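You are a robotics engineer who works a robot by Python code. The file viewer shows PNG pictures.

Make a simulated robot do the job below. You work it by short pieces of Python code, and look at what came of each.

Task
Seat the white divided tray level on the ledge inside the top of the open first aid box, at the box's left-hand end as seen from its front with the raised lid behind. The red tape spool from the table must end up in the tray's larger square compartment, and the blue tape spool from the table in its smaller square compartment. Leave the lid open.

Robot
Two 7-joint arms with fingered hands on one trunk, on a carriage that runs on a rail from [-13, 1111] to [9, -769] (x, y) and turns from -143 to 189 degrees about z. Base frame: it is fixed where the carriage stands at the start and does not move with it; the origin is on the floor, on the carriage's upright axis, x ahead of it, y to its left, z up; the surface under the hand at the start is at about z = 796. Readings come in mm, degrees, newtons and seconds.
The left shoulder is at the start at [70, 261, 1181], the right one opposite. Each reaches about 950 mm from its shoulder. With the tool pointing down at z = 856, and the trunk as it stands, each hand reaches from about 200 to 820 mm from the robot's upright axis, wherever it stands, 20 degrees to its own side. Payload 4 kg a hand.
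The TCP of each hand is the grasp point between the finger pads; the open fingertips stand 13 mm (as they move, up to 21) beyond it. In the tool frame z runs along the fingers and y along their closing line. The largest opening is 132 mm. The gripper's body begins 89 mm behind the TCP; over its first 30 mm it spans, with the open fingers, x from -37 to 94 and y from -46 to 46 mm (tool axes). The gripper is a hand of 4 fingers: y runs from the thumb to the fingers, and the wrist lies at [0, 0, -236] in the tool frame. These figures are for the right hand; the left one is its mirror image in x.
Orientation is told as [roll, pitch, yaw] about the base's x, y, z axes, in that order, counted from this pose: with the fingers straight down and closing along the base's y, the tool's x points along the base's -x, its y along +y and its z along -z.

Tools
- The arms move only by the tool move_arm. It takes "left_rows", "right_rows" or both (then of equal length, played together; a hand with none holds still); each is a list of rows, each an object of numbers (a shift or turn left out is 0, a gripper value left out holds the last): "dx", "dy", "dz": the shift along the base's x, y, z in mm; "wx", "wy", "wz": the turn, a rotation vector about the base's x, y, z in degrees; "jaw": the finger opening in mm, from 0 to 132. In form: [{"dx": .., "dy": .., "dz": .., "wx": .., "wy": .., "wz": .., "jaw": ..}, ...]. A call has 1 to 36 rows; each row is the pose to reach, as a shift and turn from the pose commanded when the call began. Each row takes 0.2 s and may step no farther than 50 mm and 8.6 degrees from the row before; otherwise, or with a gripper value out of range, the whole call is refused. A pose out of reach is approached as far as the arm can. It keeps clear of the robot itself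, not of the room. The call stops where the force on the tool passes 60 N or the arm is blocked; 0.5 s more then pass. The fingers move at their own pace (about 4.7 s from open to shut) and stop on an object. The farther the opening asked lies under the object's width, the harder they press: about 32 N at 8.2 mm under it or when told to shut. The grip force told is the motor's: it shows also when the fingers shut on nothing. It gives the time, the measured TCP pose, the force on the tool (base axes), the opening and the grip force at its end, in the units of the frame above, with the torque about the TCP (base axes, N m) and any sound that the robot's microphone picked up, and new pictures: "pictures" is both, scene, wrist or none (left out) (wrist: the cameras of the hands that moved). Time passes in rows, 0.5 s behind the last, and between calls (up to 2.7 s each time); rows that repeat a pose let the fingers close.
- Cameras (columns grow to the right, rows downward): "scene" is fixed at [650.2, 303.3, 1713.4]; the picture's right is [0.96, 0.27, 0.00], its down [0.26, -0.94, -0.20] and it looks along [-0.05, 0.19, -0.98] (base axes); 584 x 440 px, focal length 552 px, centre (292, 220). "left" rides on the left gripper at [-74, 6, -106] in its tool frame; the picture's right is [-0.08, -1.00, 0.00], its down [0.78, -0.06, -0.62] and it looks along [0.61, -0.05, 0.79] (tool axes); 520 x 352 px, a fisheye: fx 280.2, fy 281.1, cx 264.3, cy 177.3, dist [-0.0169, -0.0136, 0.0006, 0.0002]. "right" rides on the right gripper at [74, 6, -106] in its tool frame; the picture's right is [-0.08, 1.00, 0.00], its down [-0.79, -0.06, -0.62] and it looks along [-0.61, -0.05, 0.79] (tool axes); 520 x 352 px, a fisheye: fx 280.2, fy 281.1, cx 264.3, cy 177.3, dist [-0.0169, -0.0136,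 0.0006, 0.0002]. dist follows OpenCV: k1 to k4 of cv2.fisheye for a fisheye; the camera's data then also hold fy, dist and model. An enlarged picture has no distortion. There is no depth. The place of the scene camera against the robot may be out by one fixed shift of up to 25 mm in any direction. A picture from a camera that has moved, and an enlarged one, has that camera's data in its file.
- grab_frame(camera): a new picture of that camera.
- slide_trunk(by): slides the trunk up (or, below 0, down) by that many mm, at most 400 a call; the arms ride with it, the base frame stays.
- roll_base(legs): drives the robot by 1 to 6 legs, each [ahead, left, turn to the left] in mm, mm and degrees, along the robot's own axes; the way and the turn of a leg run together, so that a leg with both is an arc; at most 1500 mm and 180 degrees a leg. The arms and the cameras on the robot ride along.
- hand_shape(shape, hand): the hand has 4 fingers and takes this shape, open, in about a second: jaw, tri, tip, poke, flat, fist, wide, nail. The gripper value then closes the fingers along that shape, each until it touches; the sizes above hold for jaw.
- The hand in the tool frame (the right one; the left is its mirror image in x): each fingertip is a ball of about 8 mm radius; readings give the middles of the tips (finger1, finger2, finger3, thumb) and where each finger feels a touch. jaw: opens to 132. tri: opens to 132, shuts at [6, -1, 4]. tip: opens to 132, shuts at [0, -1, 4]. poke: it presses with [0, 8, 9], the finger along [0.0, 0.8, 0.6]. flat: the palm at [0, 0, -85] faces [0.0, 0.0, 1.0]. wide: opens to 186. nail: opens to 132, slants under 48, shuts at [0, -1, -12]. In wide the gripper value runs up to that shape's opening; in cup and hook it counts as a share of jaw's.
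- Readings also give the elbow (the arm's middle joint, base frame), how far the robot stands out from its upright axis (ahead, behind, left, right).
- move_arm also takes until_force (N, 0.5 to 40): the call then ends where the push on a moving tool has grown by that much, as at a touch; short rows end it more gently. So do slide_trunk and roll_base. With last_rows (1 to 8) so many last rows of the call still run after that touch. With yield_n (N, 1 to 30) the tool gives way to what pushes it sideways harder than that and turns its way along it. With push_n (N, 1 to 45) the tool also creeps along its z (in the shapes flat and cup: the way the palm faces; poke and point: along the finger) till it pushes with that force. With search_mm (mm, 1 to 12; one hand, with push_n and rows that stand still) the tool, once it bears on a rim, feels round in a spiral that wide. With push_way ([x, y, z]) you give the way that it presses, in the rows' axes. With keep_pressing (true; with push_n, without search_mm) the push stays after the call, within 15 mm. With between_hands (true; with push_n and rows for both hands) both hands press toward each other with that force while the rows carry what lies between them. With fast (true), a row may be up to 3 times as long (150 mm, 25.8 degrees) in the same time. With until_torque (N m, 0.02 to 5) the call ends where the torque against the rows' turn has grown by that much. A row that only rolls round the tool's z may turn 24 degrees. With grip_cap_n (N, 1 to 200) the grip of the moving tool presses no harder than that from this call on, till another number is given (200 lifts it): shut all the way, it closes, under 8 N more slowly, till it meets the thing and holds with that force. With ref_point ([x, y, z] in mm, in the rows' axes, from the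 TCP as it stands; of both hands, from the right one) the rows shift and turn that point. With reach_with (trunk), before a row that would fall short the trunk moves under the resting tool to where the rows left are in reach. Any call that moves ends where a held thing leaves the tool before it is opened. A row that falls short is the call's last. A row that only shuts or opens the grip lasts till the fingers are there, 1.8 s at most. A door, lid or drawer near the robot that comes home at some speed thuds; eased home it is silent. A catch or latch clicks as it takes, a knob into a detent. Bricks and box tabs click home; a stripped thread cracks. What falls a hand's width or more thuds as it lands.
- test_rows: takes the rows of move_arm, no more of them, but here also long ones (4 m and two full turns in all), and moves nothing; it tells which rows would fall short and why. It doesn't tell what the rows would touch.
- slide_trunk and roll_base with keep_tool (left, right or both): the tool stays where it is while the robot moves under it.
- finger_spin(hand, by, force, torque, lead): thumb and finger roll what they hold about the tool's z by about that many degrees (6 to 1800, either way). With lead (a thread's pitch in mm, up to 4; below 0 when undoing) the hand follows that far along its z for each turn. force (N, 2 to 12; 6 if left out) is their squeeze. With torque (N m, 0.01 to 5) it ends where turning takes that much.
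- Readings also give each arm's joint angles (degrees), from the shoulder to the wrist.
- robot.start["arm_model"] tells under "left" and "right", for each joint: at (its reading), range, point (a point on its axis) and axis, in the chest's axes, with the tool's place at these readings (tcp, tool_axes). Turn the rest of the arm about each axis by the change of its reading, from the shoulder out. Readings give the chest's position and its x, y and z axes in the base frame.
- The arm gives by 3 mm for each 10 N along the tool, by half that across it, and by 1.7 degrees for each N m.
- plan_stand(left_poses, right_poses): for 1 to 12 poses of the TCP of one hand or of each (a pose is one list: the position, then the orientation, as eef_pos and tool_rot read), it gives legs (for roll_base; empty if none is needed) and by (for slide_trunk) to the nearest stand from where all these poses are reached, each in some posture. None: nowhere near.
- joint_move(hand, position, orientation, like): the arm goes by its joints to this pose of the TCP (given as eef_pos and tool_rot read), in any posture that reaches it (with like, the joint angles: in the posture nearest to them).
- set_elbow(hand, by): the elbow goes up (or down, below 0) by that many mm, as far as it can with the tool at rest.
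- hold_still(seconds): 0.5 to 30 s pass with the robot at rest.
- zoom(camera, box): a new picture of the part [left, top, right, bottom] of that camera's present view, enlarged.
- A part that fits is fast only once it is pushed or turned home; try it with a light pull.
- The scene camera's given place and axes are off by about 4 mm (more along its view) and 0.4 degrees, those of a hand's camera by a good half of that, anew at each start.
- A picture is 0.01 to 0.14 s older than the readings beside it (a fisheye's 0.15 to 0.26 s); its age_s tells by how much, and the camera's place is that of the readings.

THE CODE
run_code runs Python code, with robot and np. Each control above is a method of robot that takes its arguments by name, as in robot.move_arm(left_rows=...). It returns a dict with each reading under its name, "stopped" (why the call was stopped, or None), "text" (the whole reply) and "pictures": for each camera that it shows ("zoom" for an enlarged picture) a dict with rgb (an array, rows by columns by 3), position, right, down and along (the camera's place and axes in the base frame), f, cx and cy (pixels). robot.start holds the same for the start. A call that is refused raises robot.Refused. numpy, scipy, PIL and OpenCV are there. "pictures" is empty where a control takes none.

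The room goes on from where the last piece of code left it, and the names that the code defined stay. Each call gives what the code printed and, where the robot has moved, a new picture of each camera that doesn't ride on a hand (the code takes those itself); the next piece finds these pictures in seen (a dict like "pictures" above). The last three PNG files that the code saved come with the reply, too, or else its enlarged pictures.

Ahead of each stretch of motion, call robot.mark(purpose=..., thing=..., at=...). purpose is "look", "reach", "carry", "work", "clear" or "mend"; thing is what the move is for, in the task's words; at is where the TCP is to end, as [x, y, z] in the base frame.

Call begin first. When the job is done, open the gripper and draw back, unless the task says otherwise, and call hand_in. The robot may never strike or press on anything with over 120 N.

Request:
begin()

```text
The code runs in /workdir/runs/start0.
time_s: 0.0
left_eef_pos: [328.3, 404.1, 1079.8]
left_tool_rot: [0.0, -0.1, 0.0]
left_contact_force: [-0.3, -0.8, -1.0]
left_moment: [0.02, -0.01, 0.02]
left_width: 131.8
left_gripper_force: 0.1
left_shape: jaw
left_fingertips: [[-23.4, 73.9, 4.7], [-0.2, 73.5, 4.3], [22.9, 73.6, 5.1], [0.0, -76.0, 4.5]]
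left_joint angles: [5.4, 97.6, 14.6, 125.4, -71.9, 101.6, -52.1]
left_elbow: [93.7, 628.7, 1242.1]
right_eef_pos: [603.5, 113.6, 1136.8]
right_tool_rot: [0.1, 0.1, 0.0]
right_contact_force: [0.5, -0.4, 1.0]
right_moment: [0.04, 0.02, -0.02]
right_width: 132.0
right_gripper_force: 0.0
right_shape: jaw
right_fingertips: [[22.3, 73.5, 4.9], [0.0, 74.2, 4.5], [-22.9, 73.4, 5.0], [0.4, -74.7, 4.1]]
right_joint angles: [96.7, -13.9, -62.8, 58.7, 82.1, -115.2, -17.5]
right_elbow: [421.9, -145.1, 1236.9]
trunk travel left (down, up): [-658.0, 282.0]
robot x, y, heading: [2.0, 2.7, -0.3]
stands out: [647.0, 218.0, 1323.0, 980.0]
chest position: [-0.1, 0.5, 1181.6]
chest axes: [[1.0, 0.0, 0.0], [0.0, 1.0, 0.0], [0.0, 0.0, 1.0]]
at 0 s; pictures: scene
```

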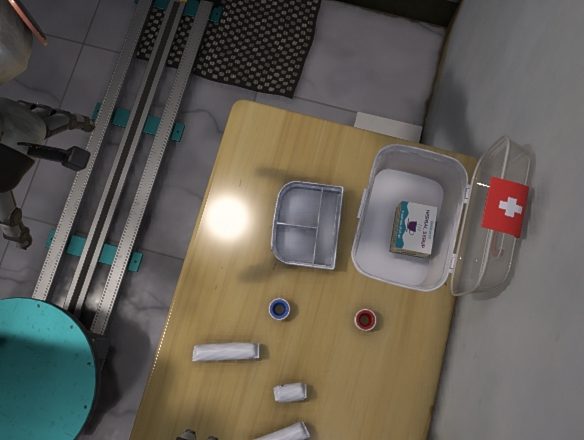

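```python
from PIL import Image
import cv2, json
S=robot.start
print(S.keys())
for k,v in S['pictures'].items():
    print(k,{a:b for a,b in v.items() if a!='rgb'})
print(S['arm_model'])
def save(p,name,s=1):
    im=Image.fromarray(np.asarray(p['rgb']).astype(np.uint8))
    if s!=1: im=im.resize((int(im.width*s),int(im.height*s)),Image.LANCZOS)
    im.save(name)
z1=robot.zoom(camera='scene',box=[255,165,365,285])
z2=robot.zoom(camera='scene',box=[340,125,550,305])
z3=robot.zoom(camera='scene',box=[255,280,395,350])
for i,z in enumerate([z1,z2,z3]):
    p=z['pictures']['zoom']; print({a:b for a,b in p.items() if a!='rgb'},p['rgb'].shape); save(p,f'z{i}.png')
```

```text
dict_keys(['stopped', 'text', 'time_s', 'left_eef_pos', 'left_tool_rot', 'left_contact_force', 'left_moment', 'left_width', 'left_gripper_force', 'left_shape', 'left_fingertips', 'left_joint angles', 'left_elbow', 'right_eef_pos', 'right_tool_rot', 'right_contact_force', 'right_moment', 'right_width', 'right_gripper_force', 'right_shape', 'right_fingertips', 'right_joint angles', 'right_elbow', 'trunk travel left (down, up)', 'robot x, y, heading', 'stands out', 'chest position', 'chest axes', 'pictures', 'arm_model'])
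scene {'position': array([ 650.2,  303.3, 1713.4]), 'right': array([0.963 , 0.2694, 0.    ]), 'down': array([ 0.2639, -0.9434, -0.2011]), 'along': array([-0.0542,  0.1937, -0.9796]), 'f': 551.9, 'cx': 292.0, 'cy': 220.0, 'age_s': 0.088}
right {'position': array([ 529.6,  119.8, 1242.7]), 'right': array([ 7.72e-02,  9.97e-01, -7.00e-04]), 'down': array([ 0.7851, -0.0604,  0.6164]), 'along': array([ 0.6145, -0.0481, -0.7874]), 'f': 280.2, 'cx': 264.3, 'cy': 177.3, 'fy': 281.1, 'dist': array([-0.0169, -0.0136,  0.0006,  0.0002]), 'model': 'fisheye', 'age_s': 0.215}
left {'position': array([ 399.7,  408.9, 1188.1]), 'right': array([ 7.690e-02, -9.971e-01, -6.000e-04]), 'down': array([-0.7848, -0.0609,  0.6167]), 'along': array([-0.6149, -0.047 , -0.7872]), 'f': 280.2, 'cx': 264.3, 'cy': 177.3, 'fy': 281.1, 'dist': array([-0.0169, -0.0136,  0.0006,  0.0002]), 'model': 'fisheye', 'age_s': 0.217}
{'left': {'at': [5.39, 97.64, 14.64, 125.41, -71.86, 101.59, -52.09], 'range': [[-66.0, 170.0], [-23.0, 147.0], [-147.0, 147.0], [2.0, 144.0], [-164.0, 164.0], [-115.0, 115.0], [-172.0, 172.0]], 'point': [[70.0, 187.9, 0.0], [70.0, 261.0, 0.0], [68.6, 371.8, 14.8], [94.8, 629.2, 60.0], [193.3, 590.3, 90.7], [327.2, 404.1, 135.8], [327.2, 404.1, 80.8]], 'axis': [[0.0, -1.0, 0.0], [0.9956, 0.0, 0.0939], [0.0125, -0.9911, -0.1324], [0.3417, 0.1286, -0.931], [-0.7732, 0.6016, -0.2007], [0.6141, 0.7892, 0.0001], [0.0001, -0.0002, 1.0]], 'slides': [False, False, False, False, False, False, False], 'tcp': [327.2, 404.1, -100.5], 'tool_axes': [[-1.0, -0.0004, 0.0001], [-0.0004, 1.0, 0.0002], [-0.0001, 0.0002, -1.0]]}, 'right': {'at': [96.74, -13.92, -62.84, 58.74, 82.09, -115.16, -17.54], 'range': [[-66.0, 170.0], [-23.0, 147.0], [-147.0, 147.0], [2.0, 144.0], [-164.0, 164.0], [-115.0, 115.0],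 [-172.0, 172.0]], 'point': [[70.0, -187.9, 0.0], [70.0, -261.0, 0.0], [177.8, -234.2, 12.7], [420.8, -144.4, 55.9], [479.8, -60.7, 96.9], [602.8, 113.7, 192.4], [602.8, 113.7, 137.4]], 'axis': [[0.0, -1.0, 0.0], [0.1174, 0.0, -0.9931], [0.9639, 0.2406, 0.1139], [0.0046, -0.4431, 0.8965], [0.2726, 0.8631, 0.4252], [0.9536, -0.3011, -0.0003], [-0.0003, 0.0, -1.0]], 'slides': [False, False, False, False, False, False, False], 'tcp': [602.7, 113.7, -43.9], 'tool_axes': [[-1.0, -0.0003, 0.0003], [-0.0003, 1.0, 0.0], [-0.0003, 0.0, -1.0]]}}
{'position': array([ 650.2,  303.3, 1713.4]), 'right': array([0.963 , 0.2694, 0.    ]), 'down': array([ 0.2639, -0.9434, -0.2011]), 'along': array([-0.0542,  0.1937, -0.9796]), 'f': 2023.7, 'cx': 226.0, 'cy': 201.7, 'age_s': 0.088} (440, 584, 3)
{'position': array([ 650.2,  303.3, 1713.4]), 'right': array([0.963 , 0.2694, 0.    ]), 'down': array([ 0.2639, -0.9434, -0.2011]), 'along': array([-0.0542,  0.1937, -0.9796]), 'f': 1349.2, 'cx': -82.0, 'cy': 232.2, 'age_s': 0.088} (440, 584, 3)
{'position': array([ 650.2,  303.3, 1713.4]), 'right': array([0.963 , 0.2694, 0.    ]), 'down': array([ 0.2639, -0.9434, -0.2011]), 'along': array([-0.0542,  0.1937, -0.9796]), 'f': 2302.3, 'cx': 154.3, 'cy': -176.3, 'age_s': 0.088} (440, 584, 3)
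at 0 s; pictures: z0.png, z1.png, z2.png
```

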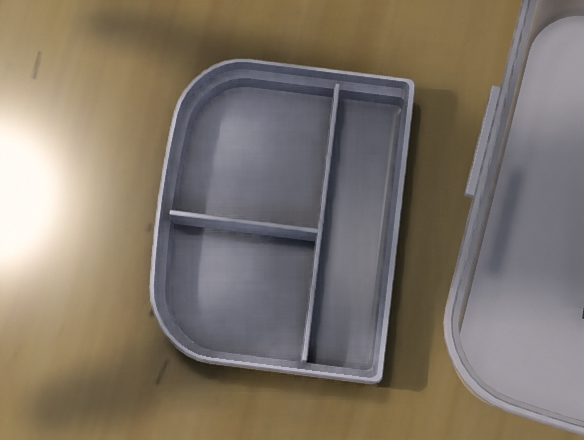

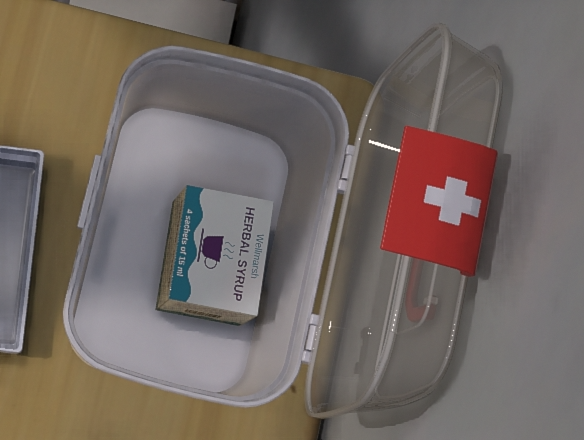

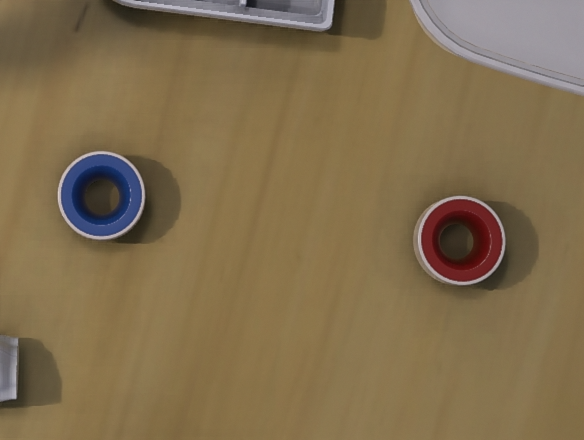

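```python
L0=robot.grab_frame(camera='left')['pictures']['left']
R0=robot.grab_frame(camera='right')['pictures']['right']
SC0=robot.grab_frame(camera='scene')['pictures']['scene']
save(L0,'l.png',2);save(R0,'r.png',2);save(SC0,'s.png',2)
```

```text
at 0 s; pictures: l.png, r.png, s.png
```

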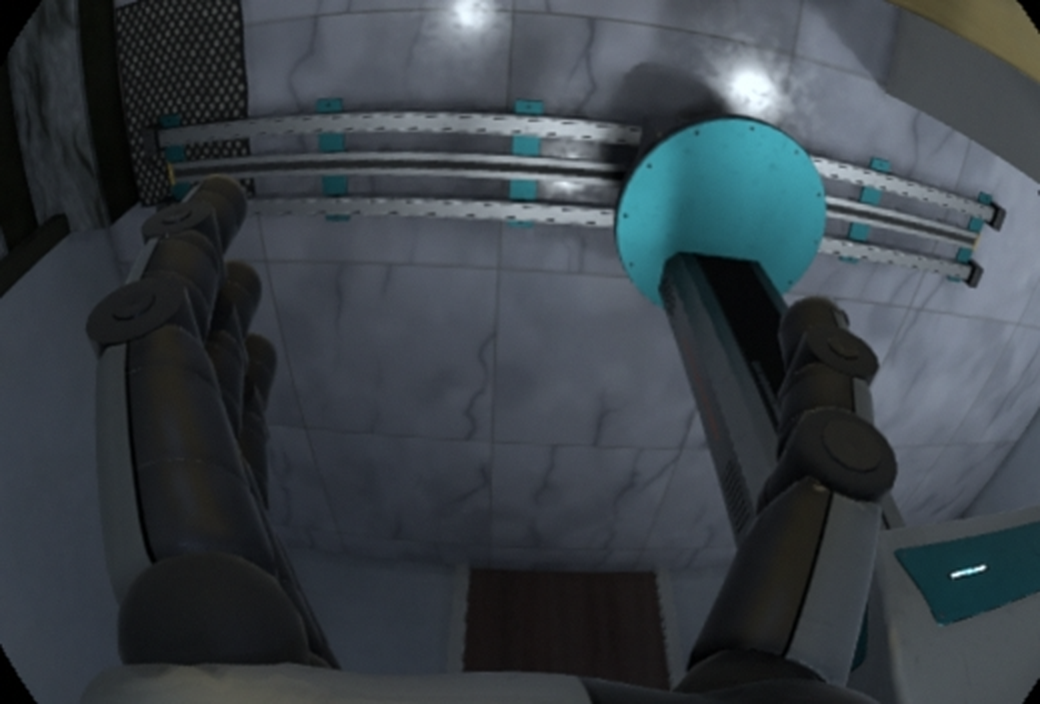

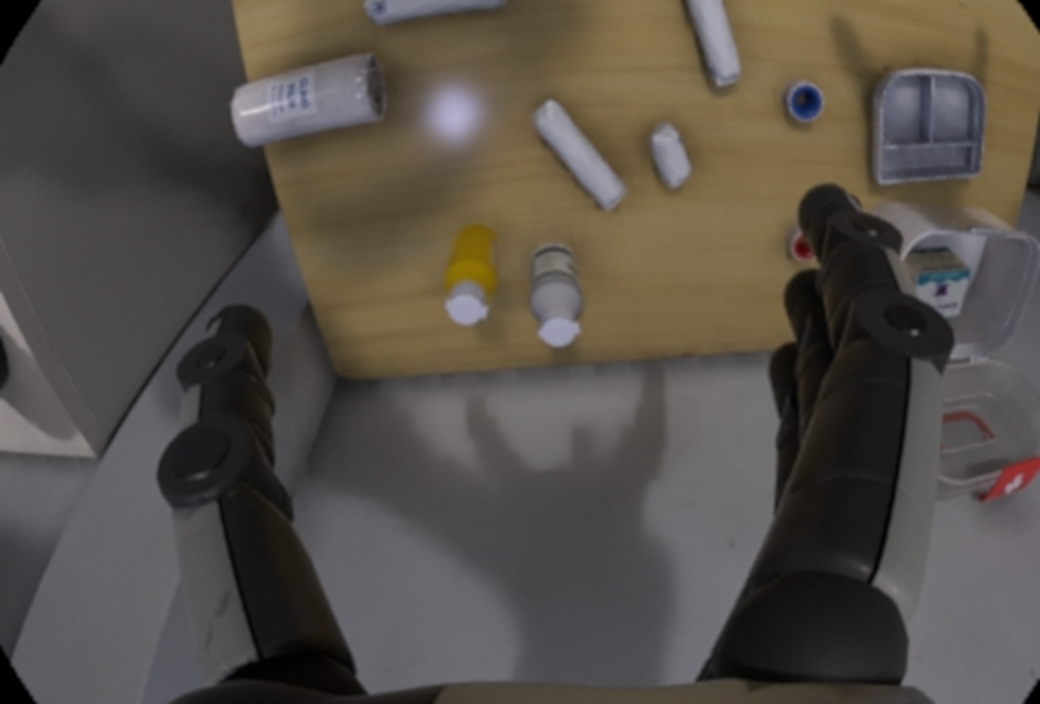

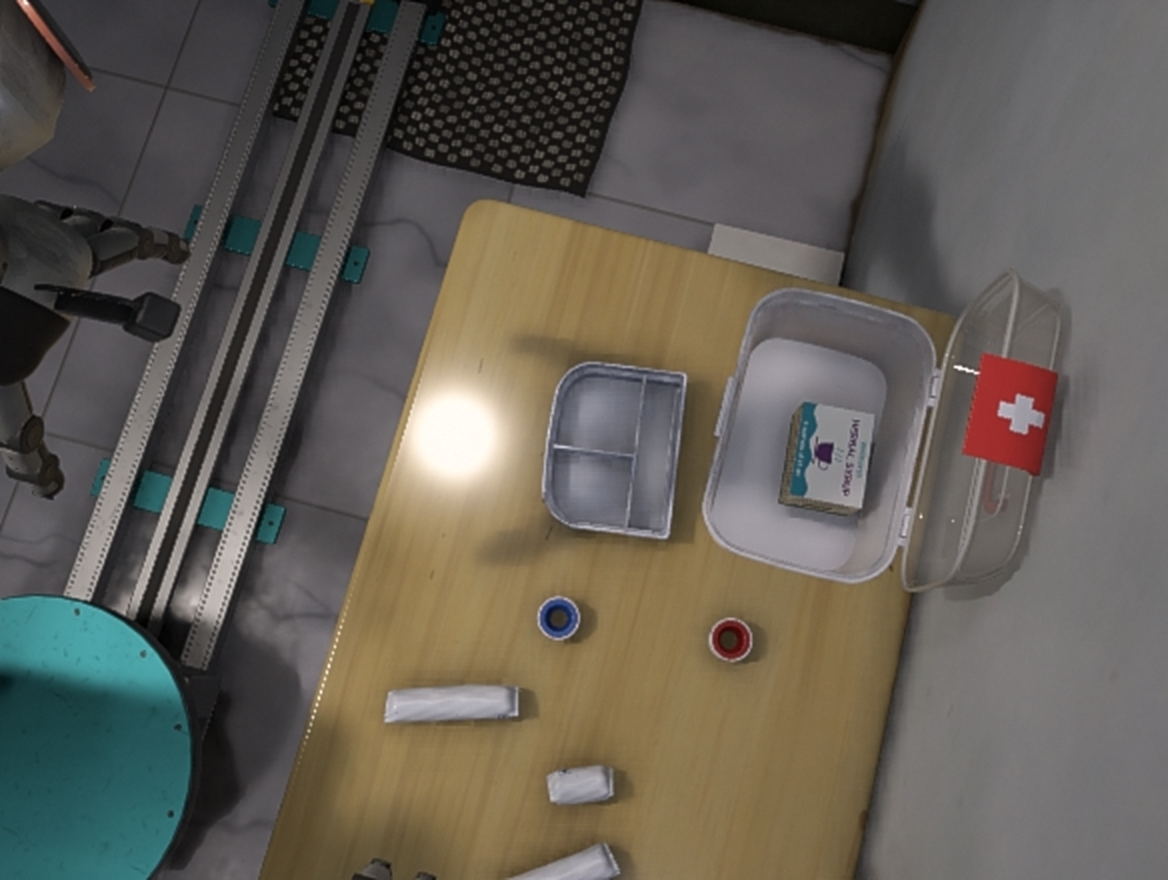

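```python
def cam(p): return {k:(np.array(v) if k in('position','right','down','along','dist') else v) for k,v in p.items() if k!='rgb'}
def ray(p,u,v):
    fy=p.get('fy',p['f'])
    x=(u-p['cx'])/p['f']; y=(v-p['cy'])/fy
    if p.get('model')=='fisheye':
        td=np.hypot(x,y); k=p['dist']; t=td
        for _ in range(20):
            t=t-(t*(1+k[0]*t**2+k[1]*t**4+k[2]*t**6+k[3]*t**8)-td)/(1+3*k[0]*t**2+5*k[1]*t**4+7*k[2]*t**6+9*k[3]*t**8)
        d=np.array([np.sin(t)*x/td,np.sin(t)*y/td,np.cos(t)]) if td>1e-9 else np.array([0,0,1.])
    else: d=np.array([x,y,1.])
    w=d[0]*np.array(p['right'])+d[1]*np.array(p['down'])+d[2]*np.array(p['along'])
    return np.array(p['position'],float),w/np.linalg.norm(w)
def proj(p,P):
    P=np.atleast_2d(np.array(P,float))-np.array(p['position'])
    x=P@np.array(p['right']);y=P@np.array(p['down']);z=P@np.array(p['along'])
    fy=p.get('fy',p['f'])
    if p.get('model')=='fisheye':
        r=np.hypot(x,y); t=np.arctan2(r,z);k=p['dist']
        td=t*(1+k[0]*t**2+k[1]*t**4+k[2]*t**6+k[3]*t**8)
        return np.stack([p['cx']+p['f']*td*x/r,p['cy']+fy*td*y/r],1)
    return np.stack([p['cx']+p['f']*x/z,p['cy']+fy*y/z],1)
def onz(p,u,v,z):
    o,d=ray(p,u,v); return o+d*(z-o[2])/d[2]
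def tri(*obs):
    A=np.zeros((3,3));b=np.zeros(3);rs=[]
    for p,u,v in obs:
        o,d=ray(p,u,v);M=np.eye(3)-np.outer(d,d);A+=M;b+=M@o;rs.append((o,M))
    P=np.linalg.solve(A,b)
    return P,[round(float(np.linalg.norm(M@(P-o))),1) for o,M in rs]
def zoom(c,box,name=None,s=2):
    p=robot.zoom(camera=c,box=[int(b) for b in box])['pictures']['zoom']
    if name: save(p,name,s)
    return p
np.set_printoptions(precision=1,suppress=True)
ZR1=zoom('right',[425,25,505,100],'a.png')
ZR2=zoom('right',[380,30,430,140],'b.png')
ZR3=zoom('right',[420,90,520,260],'c.png')
print(cam(ZR1),ZR1['rgb'].shape)
```

```text
{'position': array([ 529.6,  119.8, 1242.7]), 'right': array([ 0.1,  1. , -0. ]), 'down': array([ 0.8, -0.1,  0.6]), 'along': array([ 0.6, -0. , -0.8]), 'f': 645.1, 'cx': -435.1, 'cy': 665.1, 'age_s': 0.215} (520, 520, 3)
at 0 s; pictures: a.png, b.png, c.png
```

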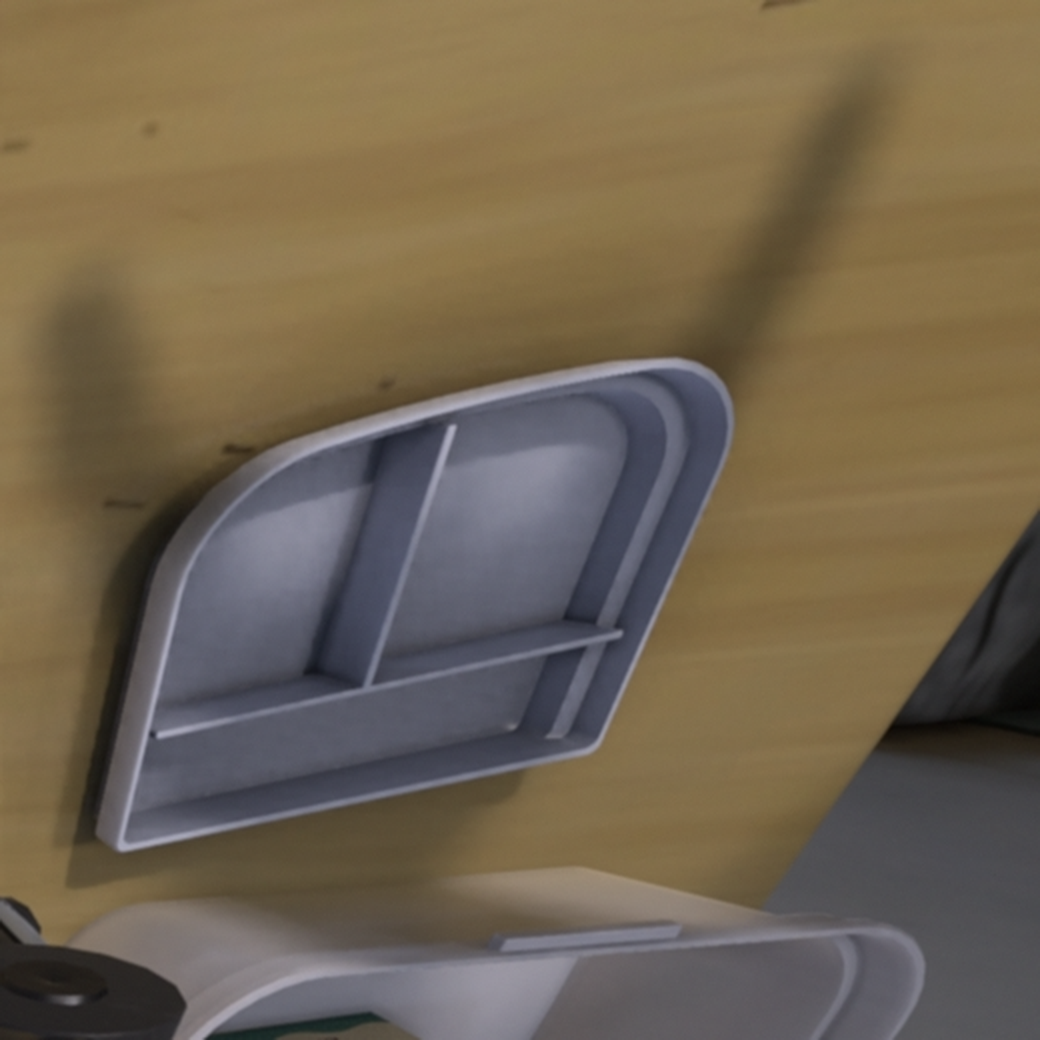

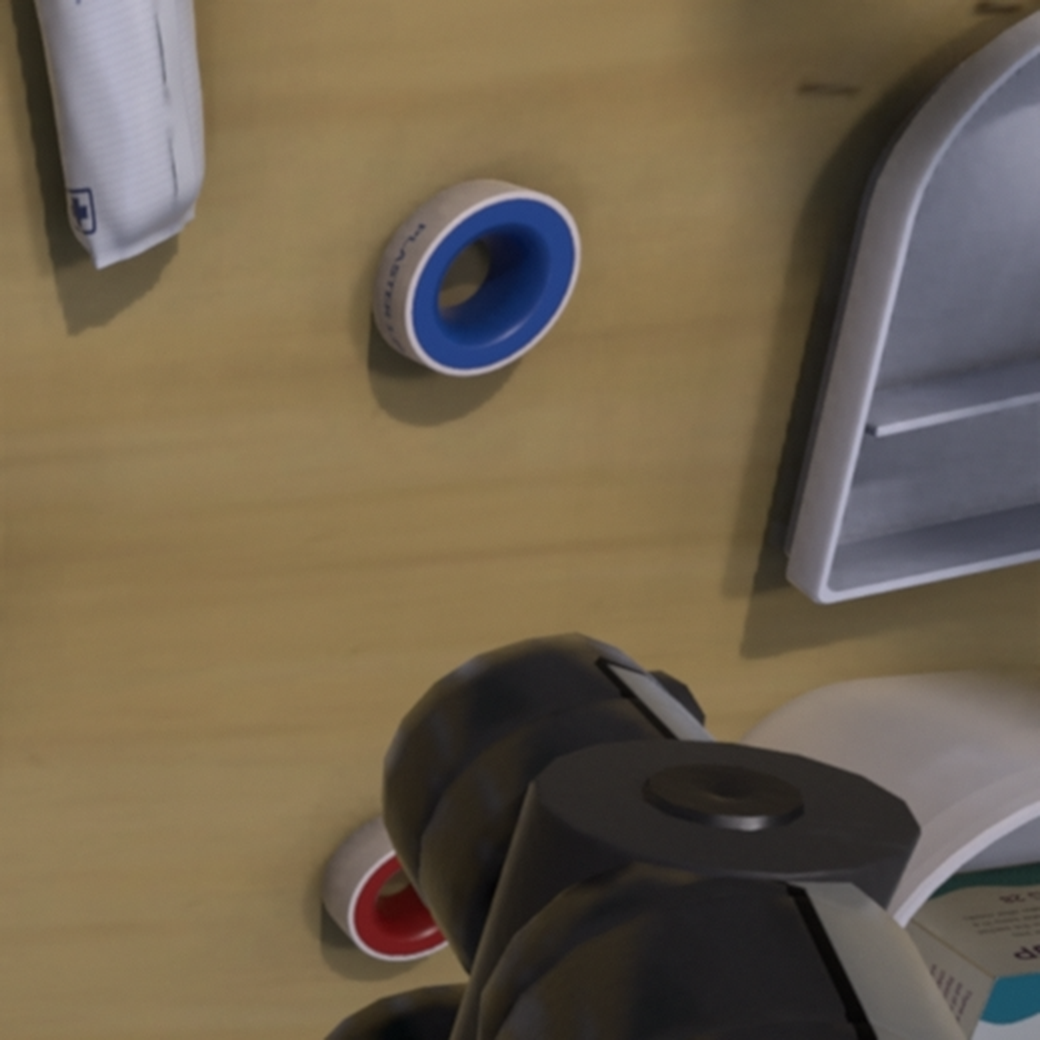

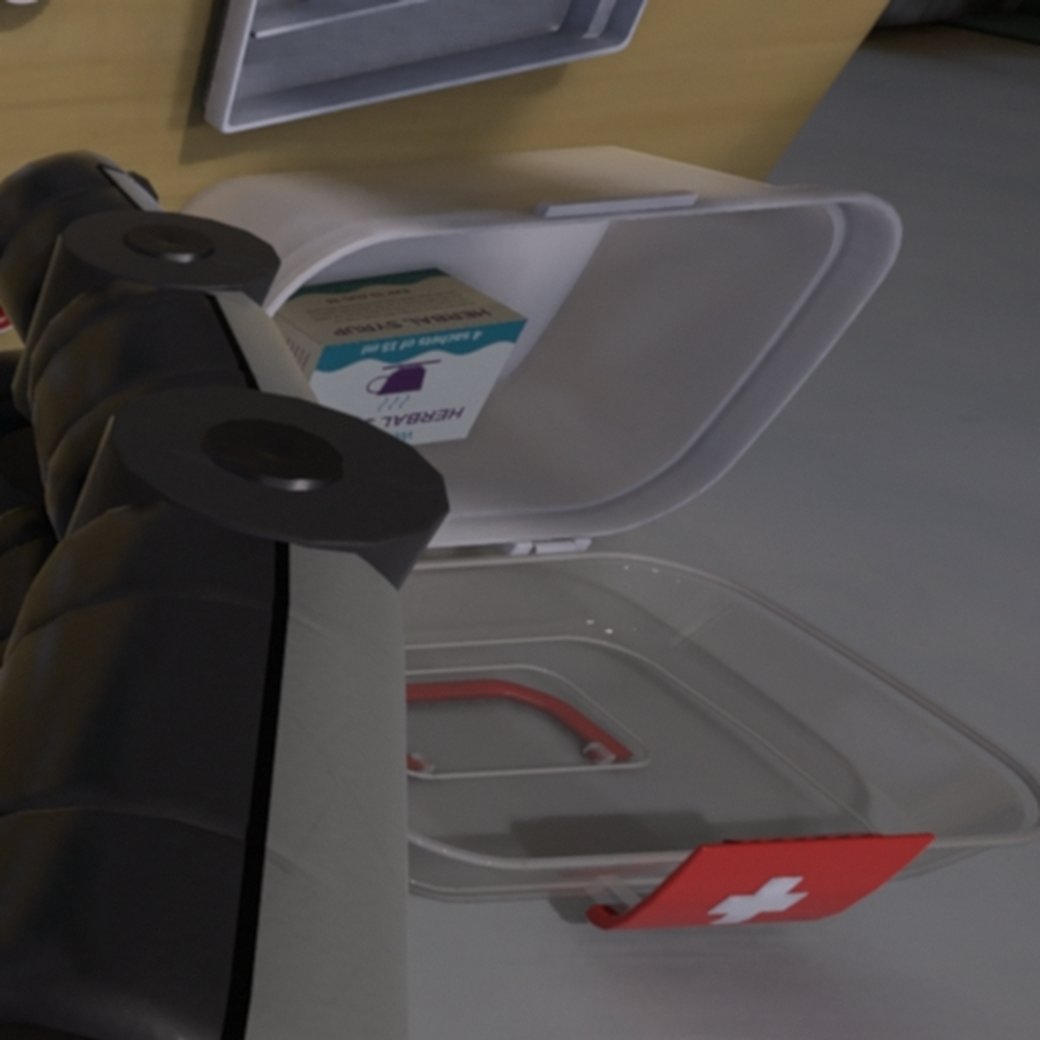

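```python
np.set_printoptions(precision=2,suppress=True)
ZS1=zoom('scene',[245,175,375,273],'a.png')
ZS2=zoom('scene',[345,135,490,235],'b.png')
ZS3=zoom('scene',[335,200,480,305],'c.png')
for z in (ZS1,ZS2,ZS3,ZR1,ZR2,ZR3): print(z['f'],z['cx'],z['cy'],z['rgb'].shape)
```

```text
2478.0 211.2 202.0 (440, 584, 3)
2222.9 -213.5 361.0 (440, 584, 3)
2222.9 -173.2 89.1 (440, 584, 3)
645.1 -435.1 665.1 (520, 520, 3)
953.9 -321.3 655.5 (520, 520, 3)
542.6 -304.0 267.8 (520, 520, 3)
at 0 s; pictures: a.png, b.png, c.png
```

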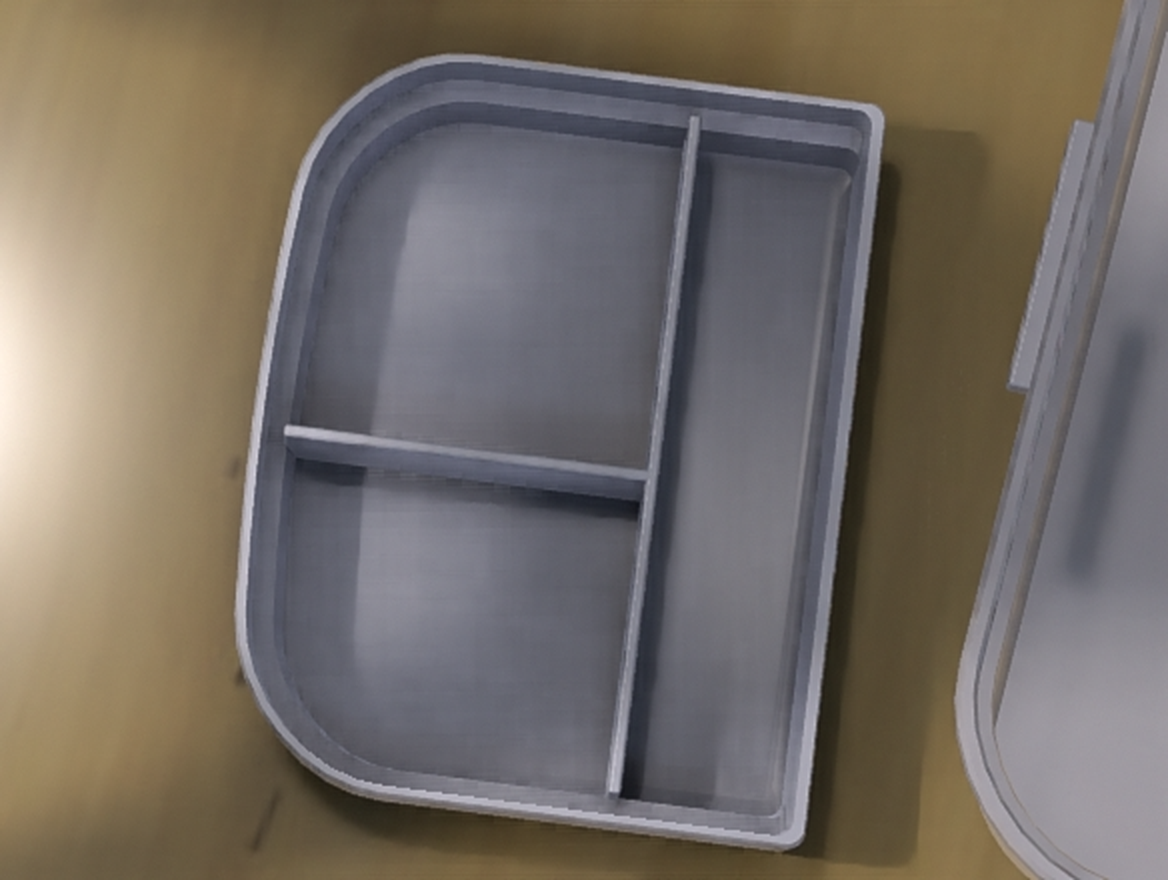

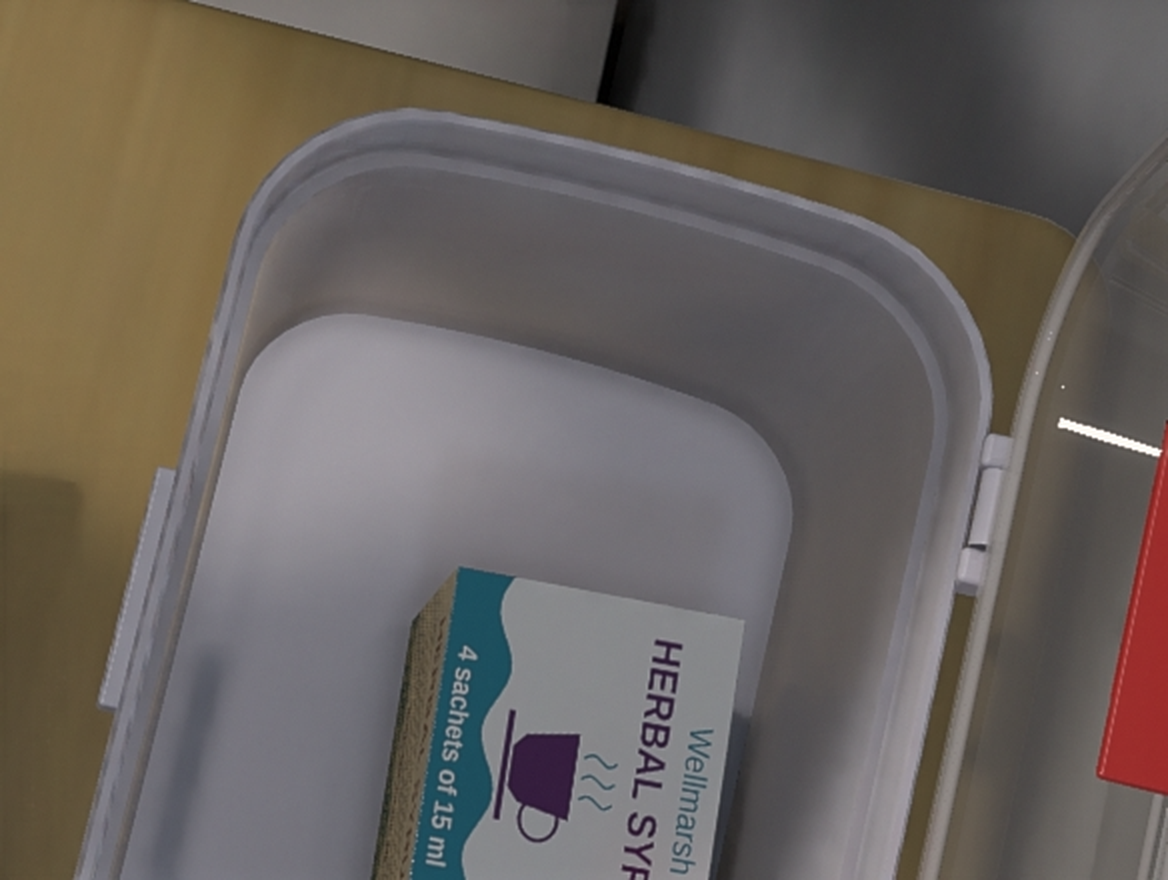

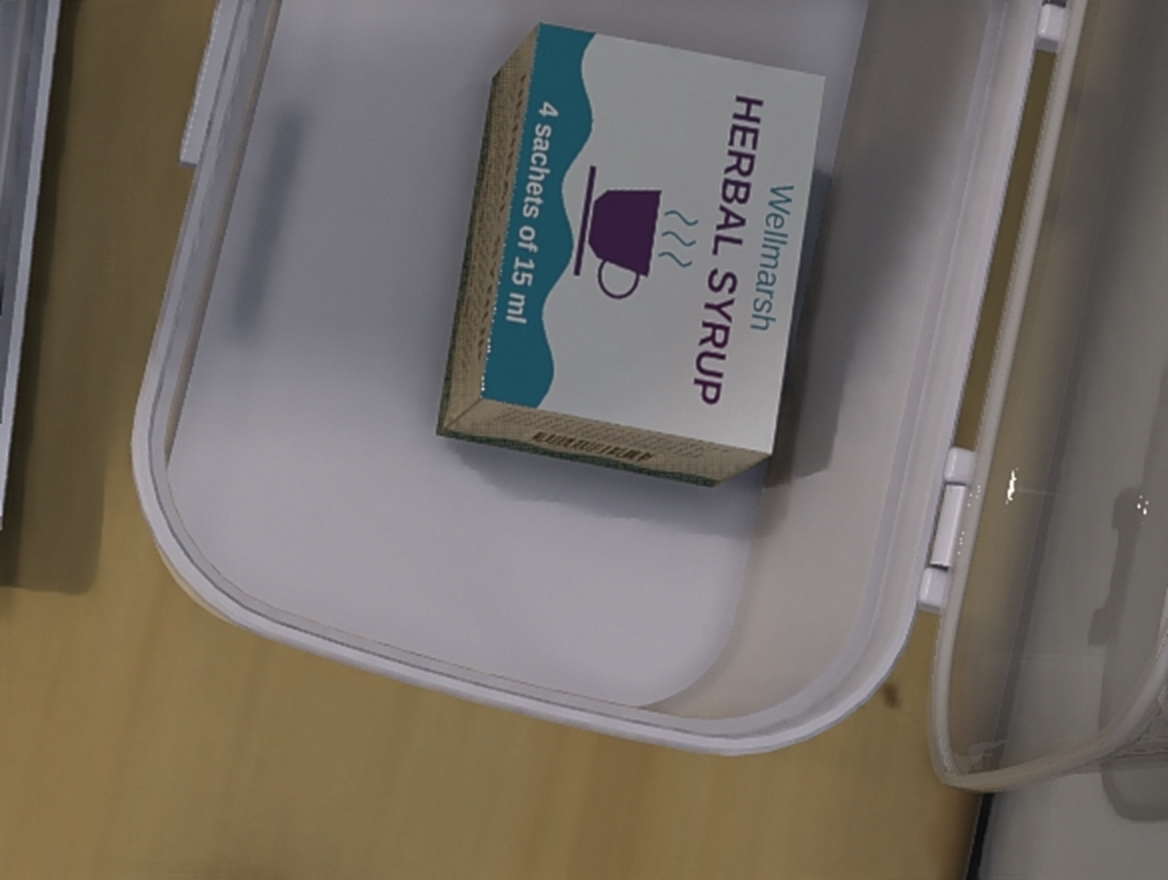

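```python
C={'knot1':((265,820),(122,503)),'knot2':((233,467),(386,384)),'divend':((287,430),(453,426)),'junc':((652,475),(369,686)),'ld+':((695,118),(621,633)),'ld-':((613,795),(154,735)),'c+':((881,107),(598,750)),'c-':((801,848),(120,850)),'latch+':((1076,122),(680,925)),'latch-':((1009,385),(502,939))}
for k,(a,b) in C.items():
    P,e=tri((ZS1,a[0]/2,a[1]/2),(ZR1,b[0]/2,b[1]/2))
    print(k,P,e, '| z796',onz(ZS1,a[0]/2,a[1]/2,796),onz(ZR1,b[0]/2,b[1]/2,796))
print('syrup',tri((ZS2,459/2,568/2),(ZR3,526/2,321/2)),tri((ZS2,744/2,621/2),(ZR3,466/2,437/2)),tri((ZS3,482/2,399/2),(ZR3,325/2,346/2)))
print('syrup bottom',tri((ZS2,413/2,621/2),(ZR3,438/2,269/2)))
print('hinge',tri((ZS2,1000/2,436/2),(ZR3,588/2,545/2)))
zz=z3['pictures']['zoom']
print('blue',tri((zz,101.5,195.5),(ZR2,494/2,284/2)))
print('red',tri((zz,462,240.5),(ZR2,418/2,900/2)))
a=zoom('scene',[0,90,130,260],'a.png')
b=zoom('scene',[150,400,250,440],'b.png')
```

```text
knot1 [592.9  399.99 804.85] [0.2, 0.2] | z796 [592.54 400.85 796.  ] [593.98 405.74 796.  ]
knot2 [569.47 461.85 804.22] [0.4, 0.4] | z796 [568.33 463.41 796.  ] [570.62 468.09 796.  ]
divend [578.61 467.53 825.45] [0.1, 0.1] | z796 [576.18 472.99 796.  ] [582.12 492.04 796.  ]
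junc [643.9  478.12 824.21] [1.1, 1.1] | z796 [644.78 483.2  796.  ] [650.52 502.83 796.  ]
ld+ [634.66 545.41 822.73] [0.4, 0.4] | z796 [634.6  552.52 796.  ] [640.94 572.7  796.  ]
ld- [652.53 419.39 825.45] [1.0, 1.0] | z796 [653.57 422.77 796.  ] [660.24 441.07 796.  ]
c+ [667.15 556.24 824.87] [0.6, 0.6] | z796 [668.31 564.2  796.  ] [676.05 586.72 796.  ]
c- [686.49 419.34 829.19] [2.1, 2.1] | z796 [689.75 422.63 796.  ] [697.13 444.52 796.  ]
latch+ [698.74 546.06 884.19] [1.1, 1.1] | z796 [704.96 571.38 796.  ] [739.2  651.56 796.  ]
latch- [699.01 497.9  884.47] [1.1, 1.1] | z796 [705.28 518.12 796.  ] [739.68 591.94 796.  ]
syrup (array([763.18, 552.3 , 850.76]), [1.2, 1.2]) (array([819.66, 557.81, 850.03]), [2.2, 2.2]) (array([768.7 , 476.07, 852.01]), [2.3, 2.3])
syrup bottom (array([762.46, 552.15, 804.09]), [1.5, 1.5])
hinge (array([851.97, 595.67, 887.21]), [1.9, 1.9])
blue (array([619.46, 334.78, 825.31]), [1.3, 1.3])
red (array([755.77, 356.66, 820.08]), [2.5, 2.5])
at 0 s; pictures: a.png, b.png
```

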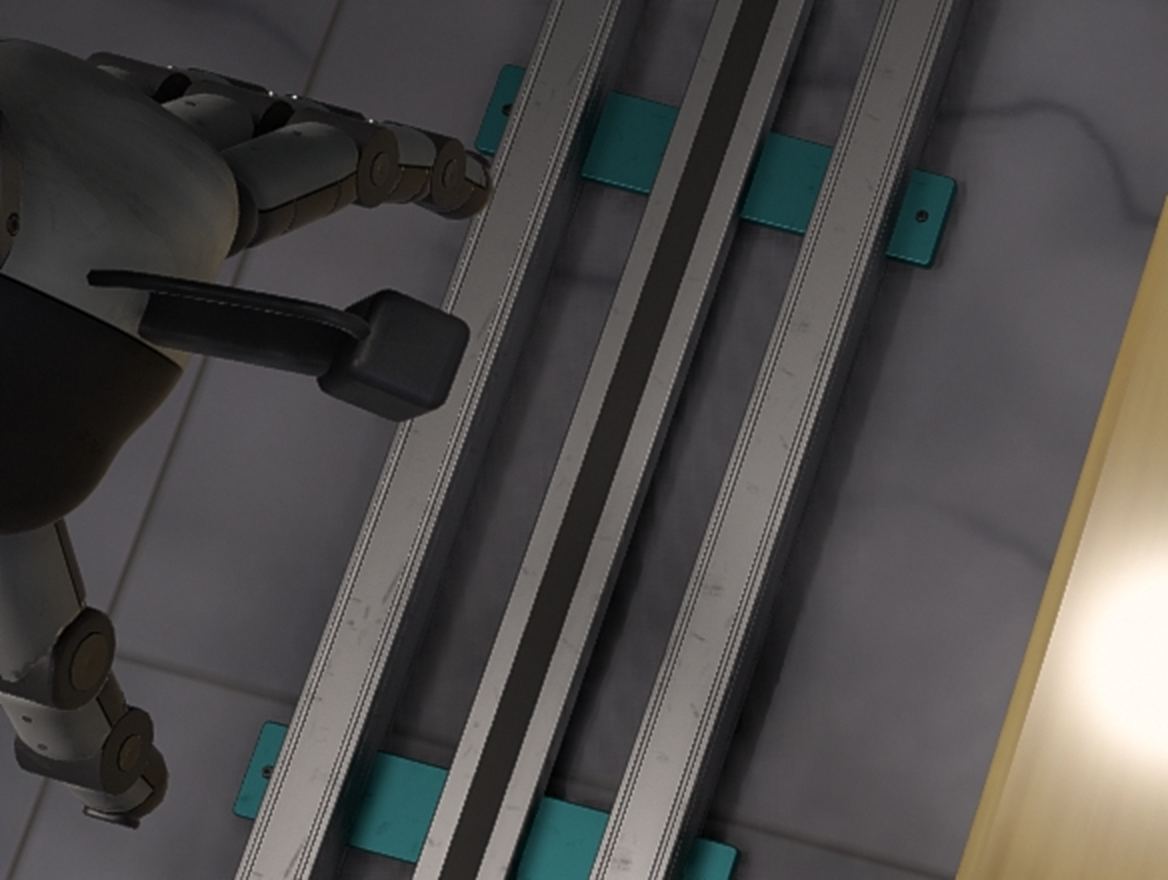

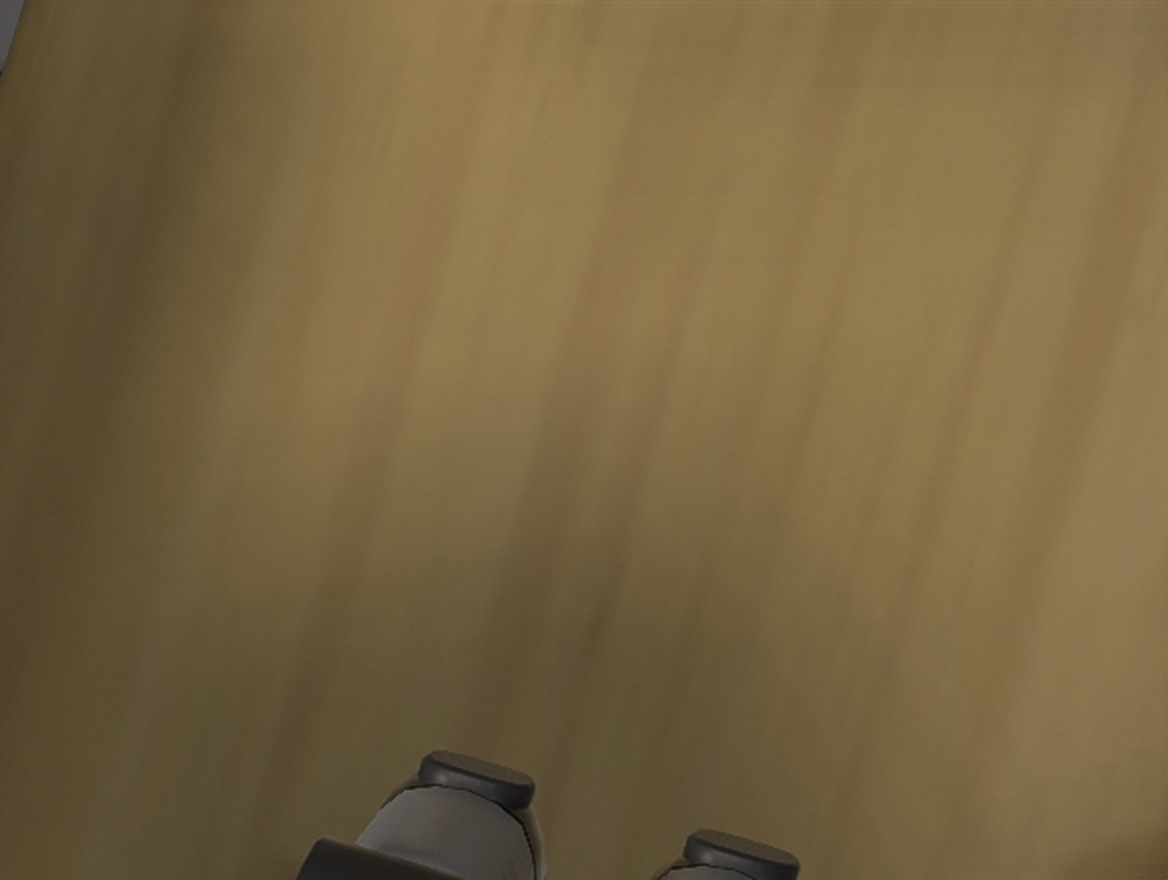

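```python
from scipy.spatial.transform import Rotation as Rot
R00=np.diag([-1.,1,-1])
def Rtool(rpy): return Rot.from_euler('xyz',rpy,degrees=True).as_matrix()@R00
def rpy_of(R): return Rot.from_matrix(R@R00.T).as_euler('xyz',degrees=True)
def tips(st,h):
    return np.array(st[h+'_eef_pos'])+np.array(st[h+'_fingertips'])@Rtool(st[h+'_tool_rot']).T
def draw(p,pts,name,s=2,rad=None,lines=()):
    im=cv2.resize(np.asarray(p['rgb']).astype(np.uint8),None,fx=s,fy=s,interpolation=cv2.INTER_CUBIC)
    for P in pts:
        u=proj(p,P)[0]*s
        r=3 if rad is None else int(rad*p['f']*s/((np.array(P)-p['position'])@p['along']))
        cv2.circle(im,(int(u[0]),int(u[1])),r,(0,255,0),1)
    for L in lines:
        u=(proj(p,L)*s*16).astype(np.int32)
        cv2.polylines(im,[u],False,(255,0,0),1,cv2.LINE_AA,shift=4)
    Image.fromarray(im).save(name)
print(tips(S,'left'),tips(S,'right'))
draw(a,list(tips(S,'left'))+[L0['position']],'a.png',rad=8)
draw(b,tips(S,'right'),'b.png',rad=8)
draw(R0,tips(S,'right'),'c.png',rad=8)
```

```text
[[ 351.71  478.   1075.14]
 [ 328.51  477.6  1075.5 ]
 [ 305.41  477.7  1074.66]
 [ 328.31  328.1  1075.3 ]] [[ 581.19  187.11 1132.07]
 [ 603.49  187.81 1132.43]
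 [ 626.39  187.01 1131.89]
 [ 603.09   38.91 1132.57]]
at 0 s; pictures: a.png, b.png, c.png
```

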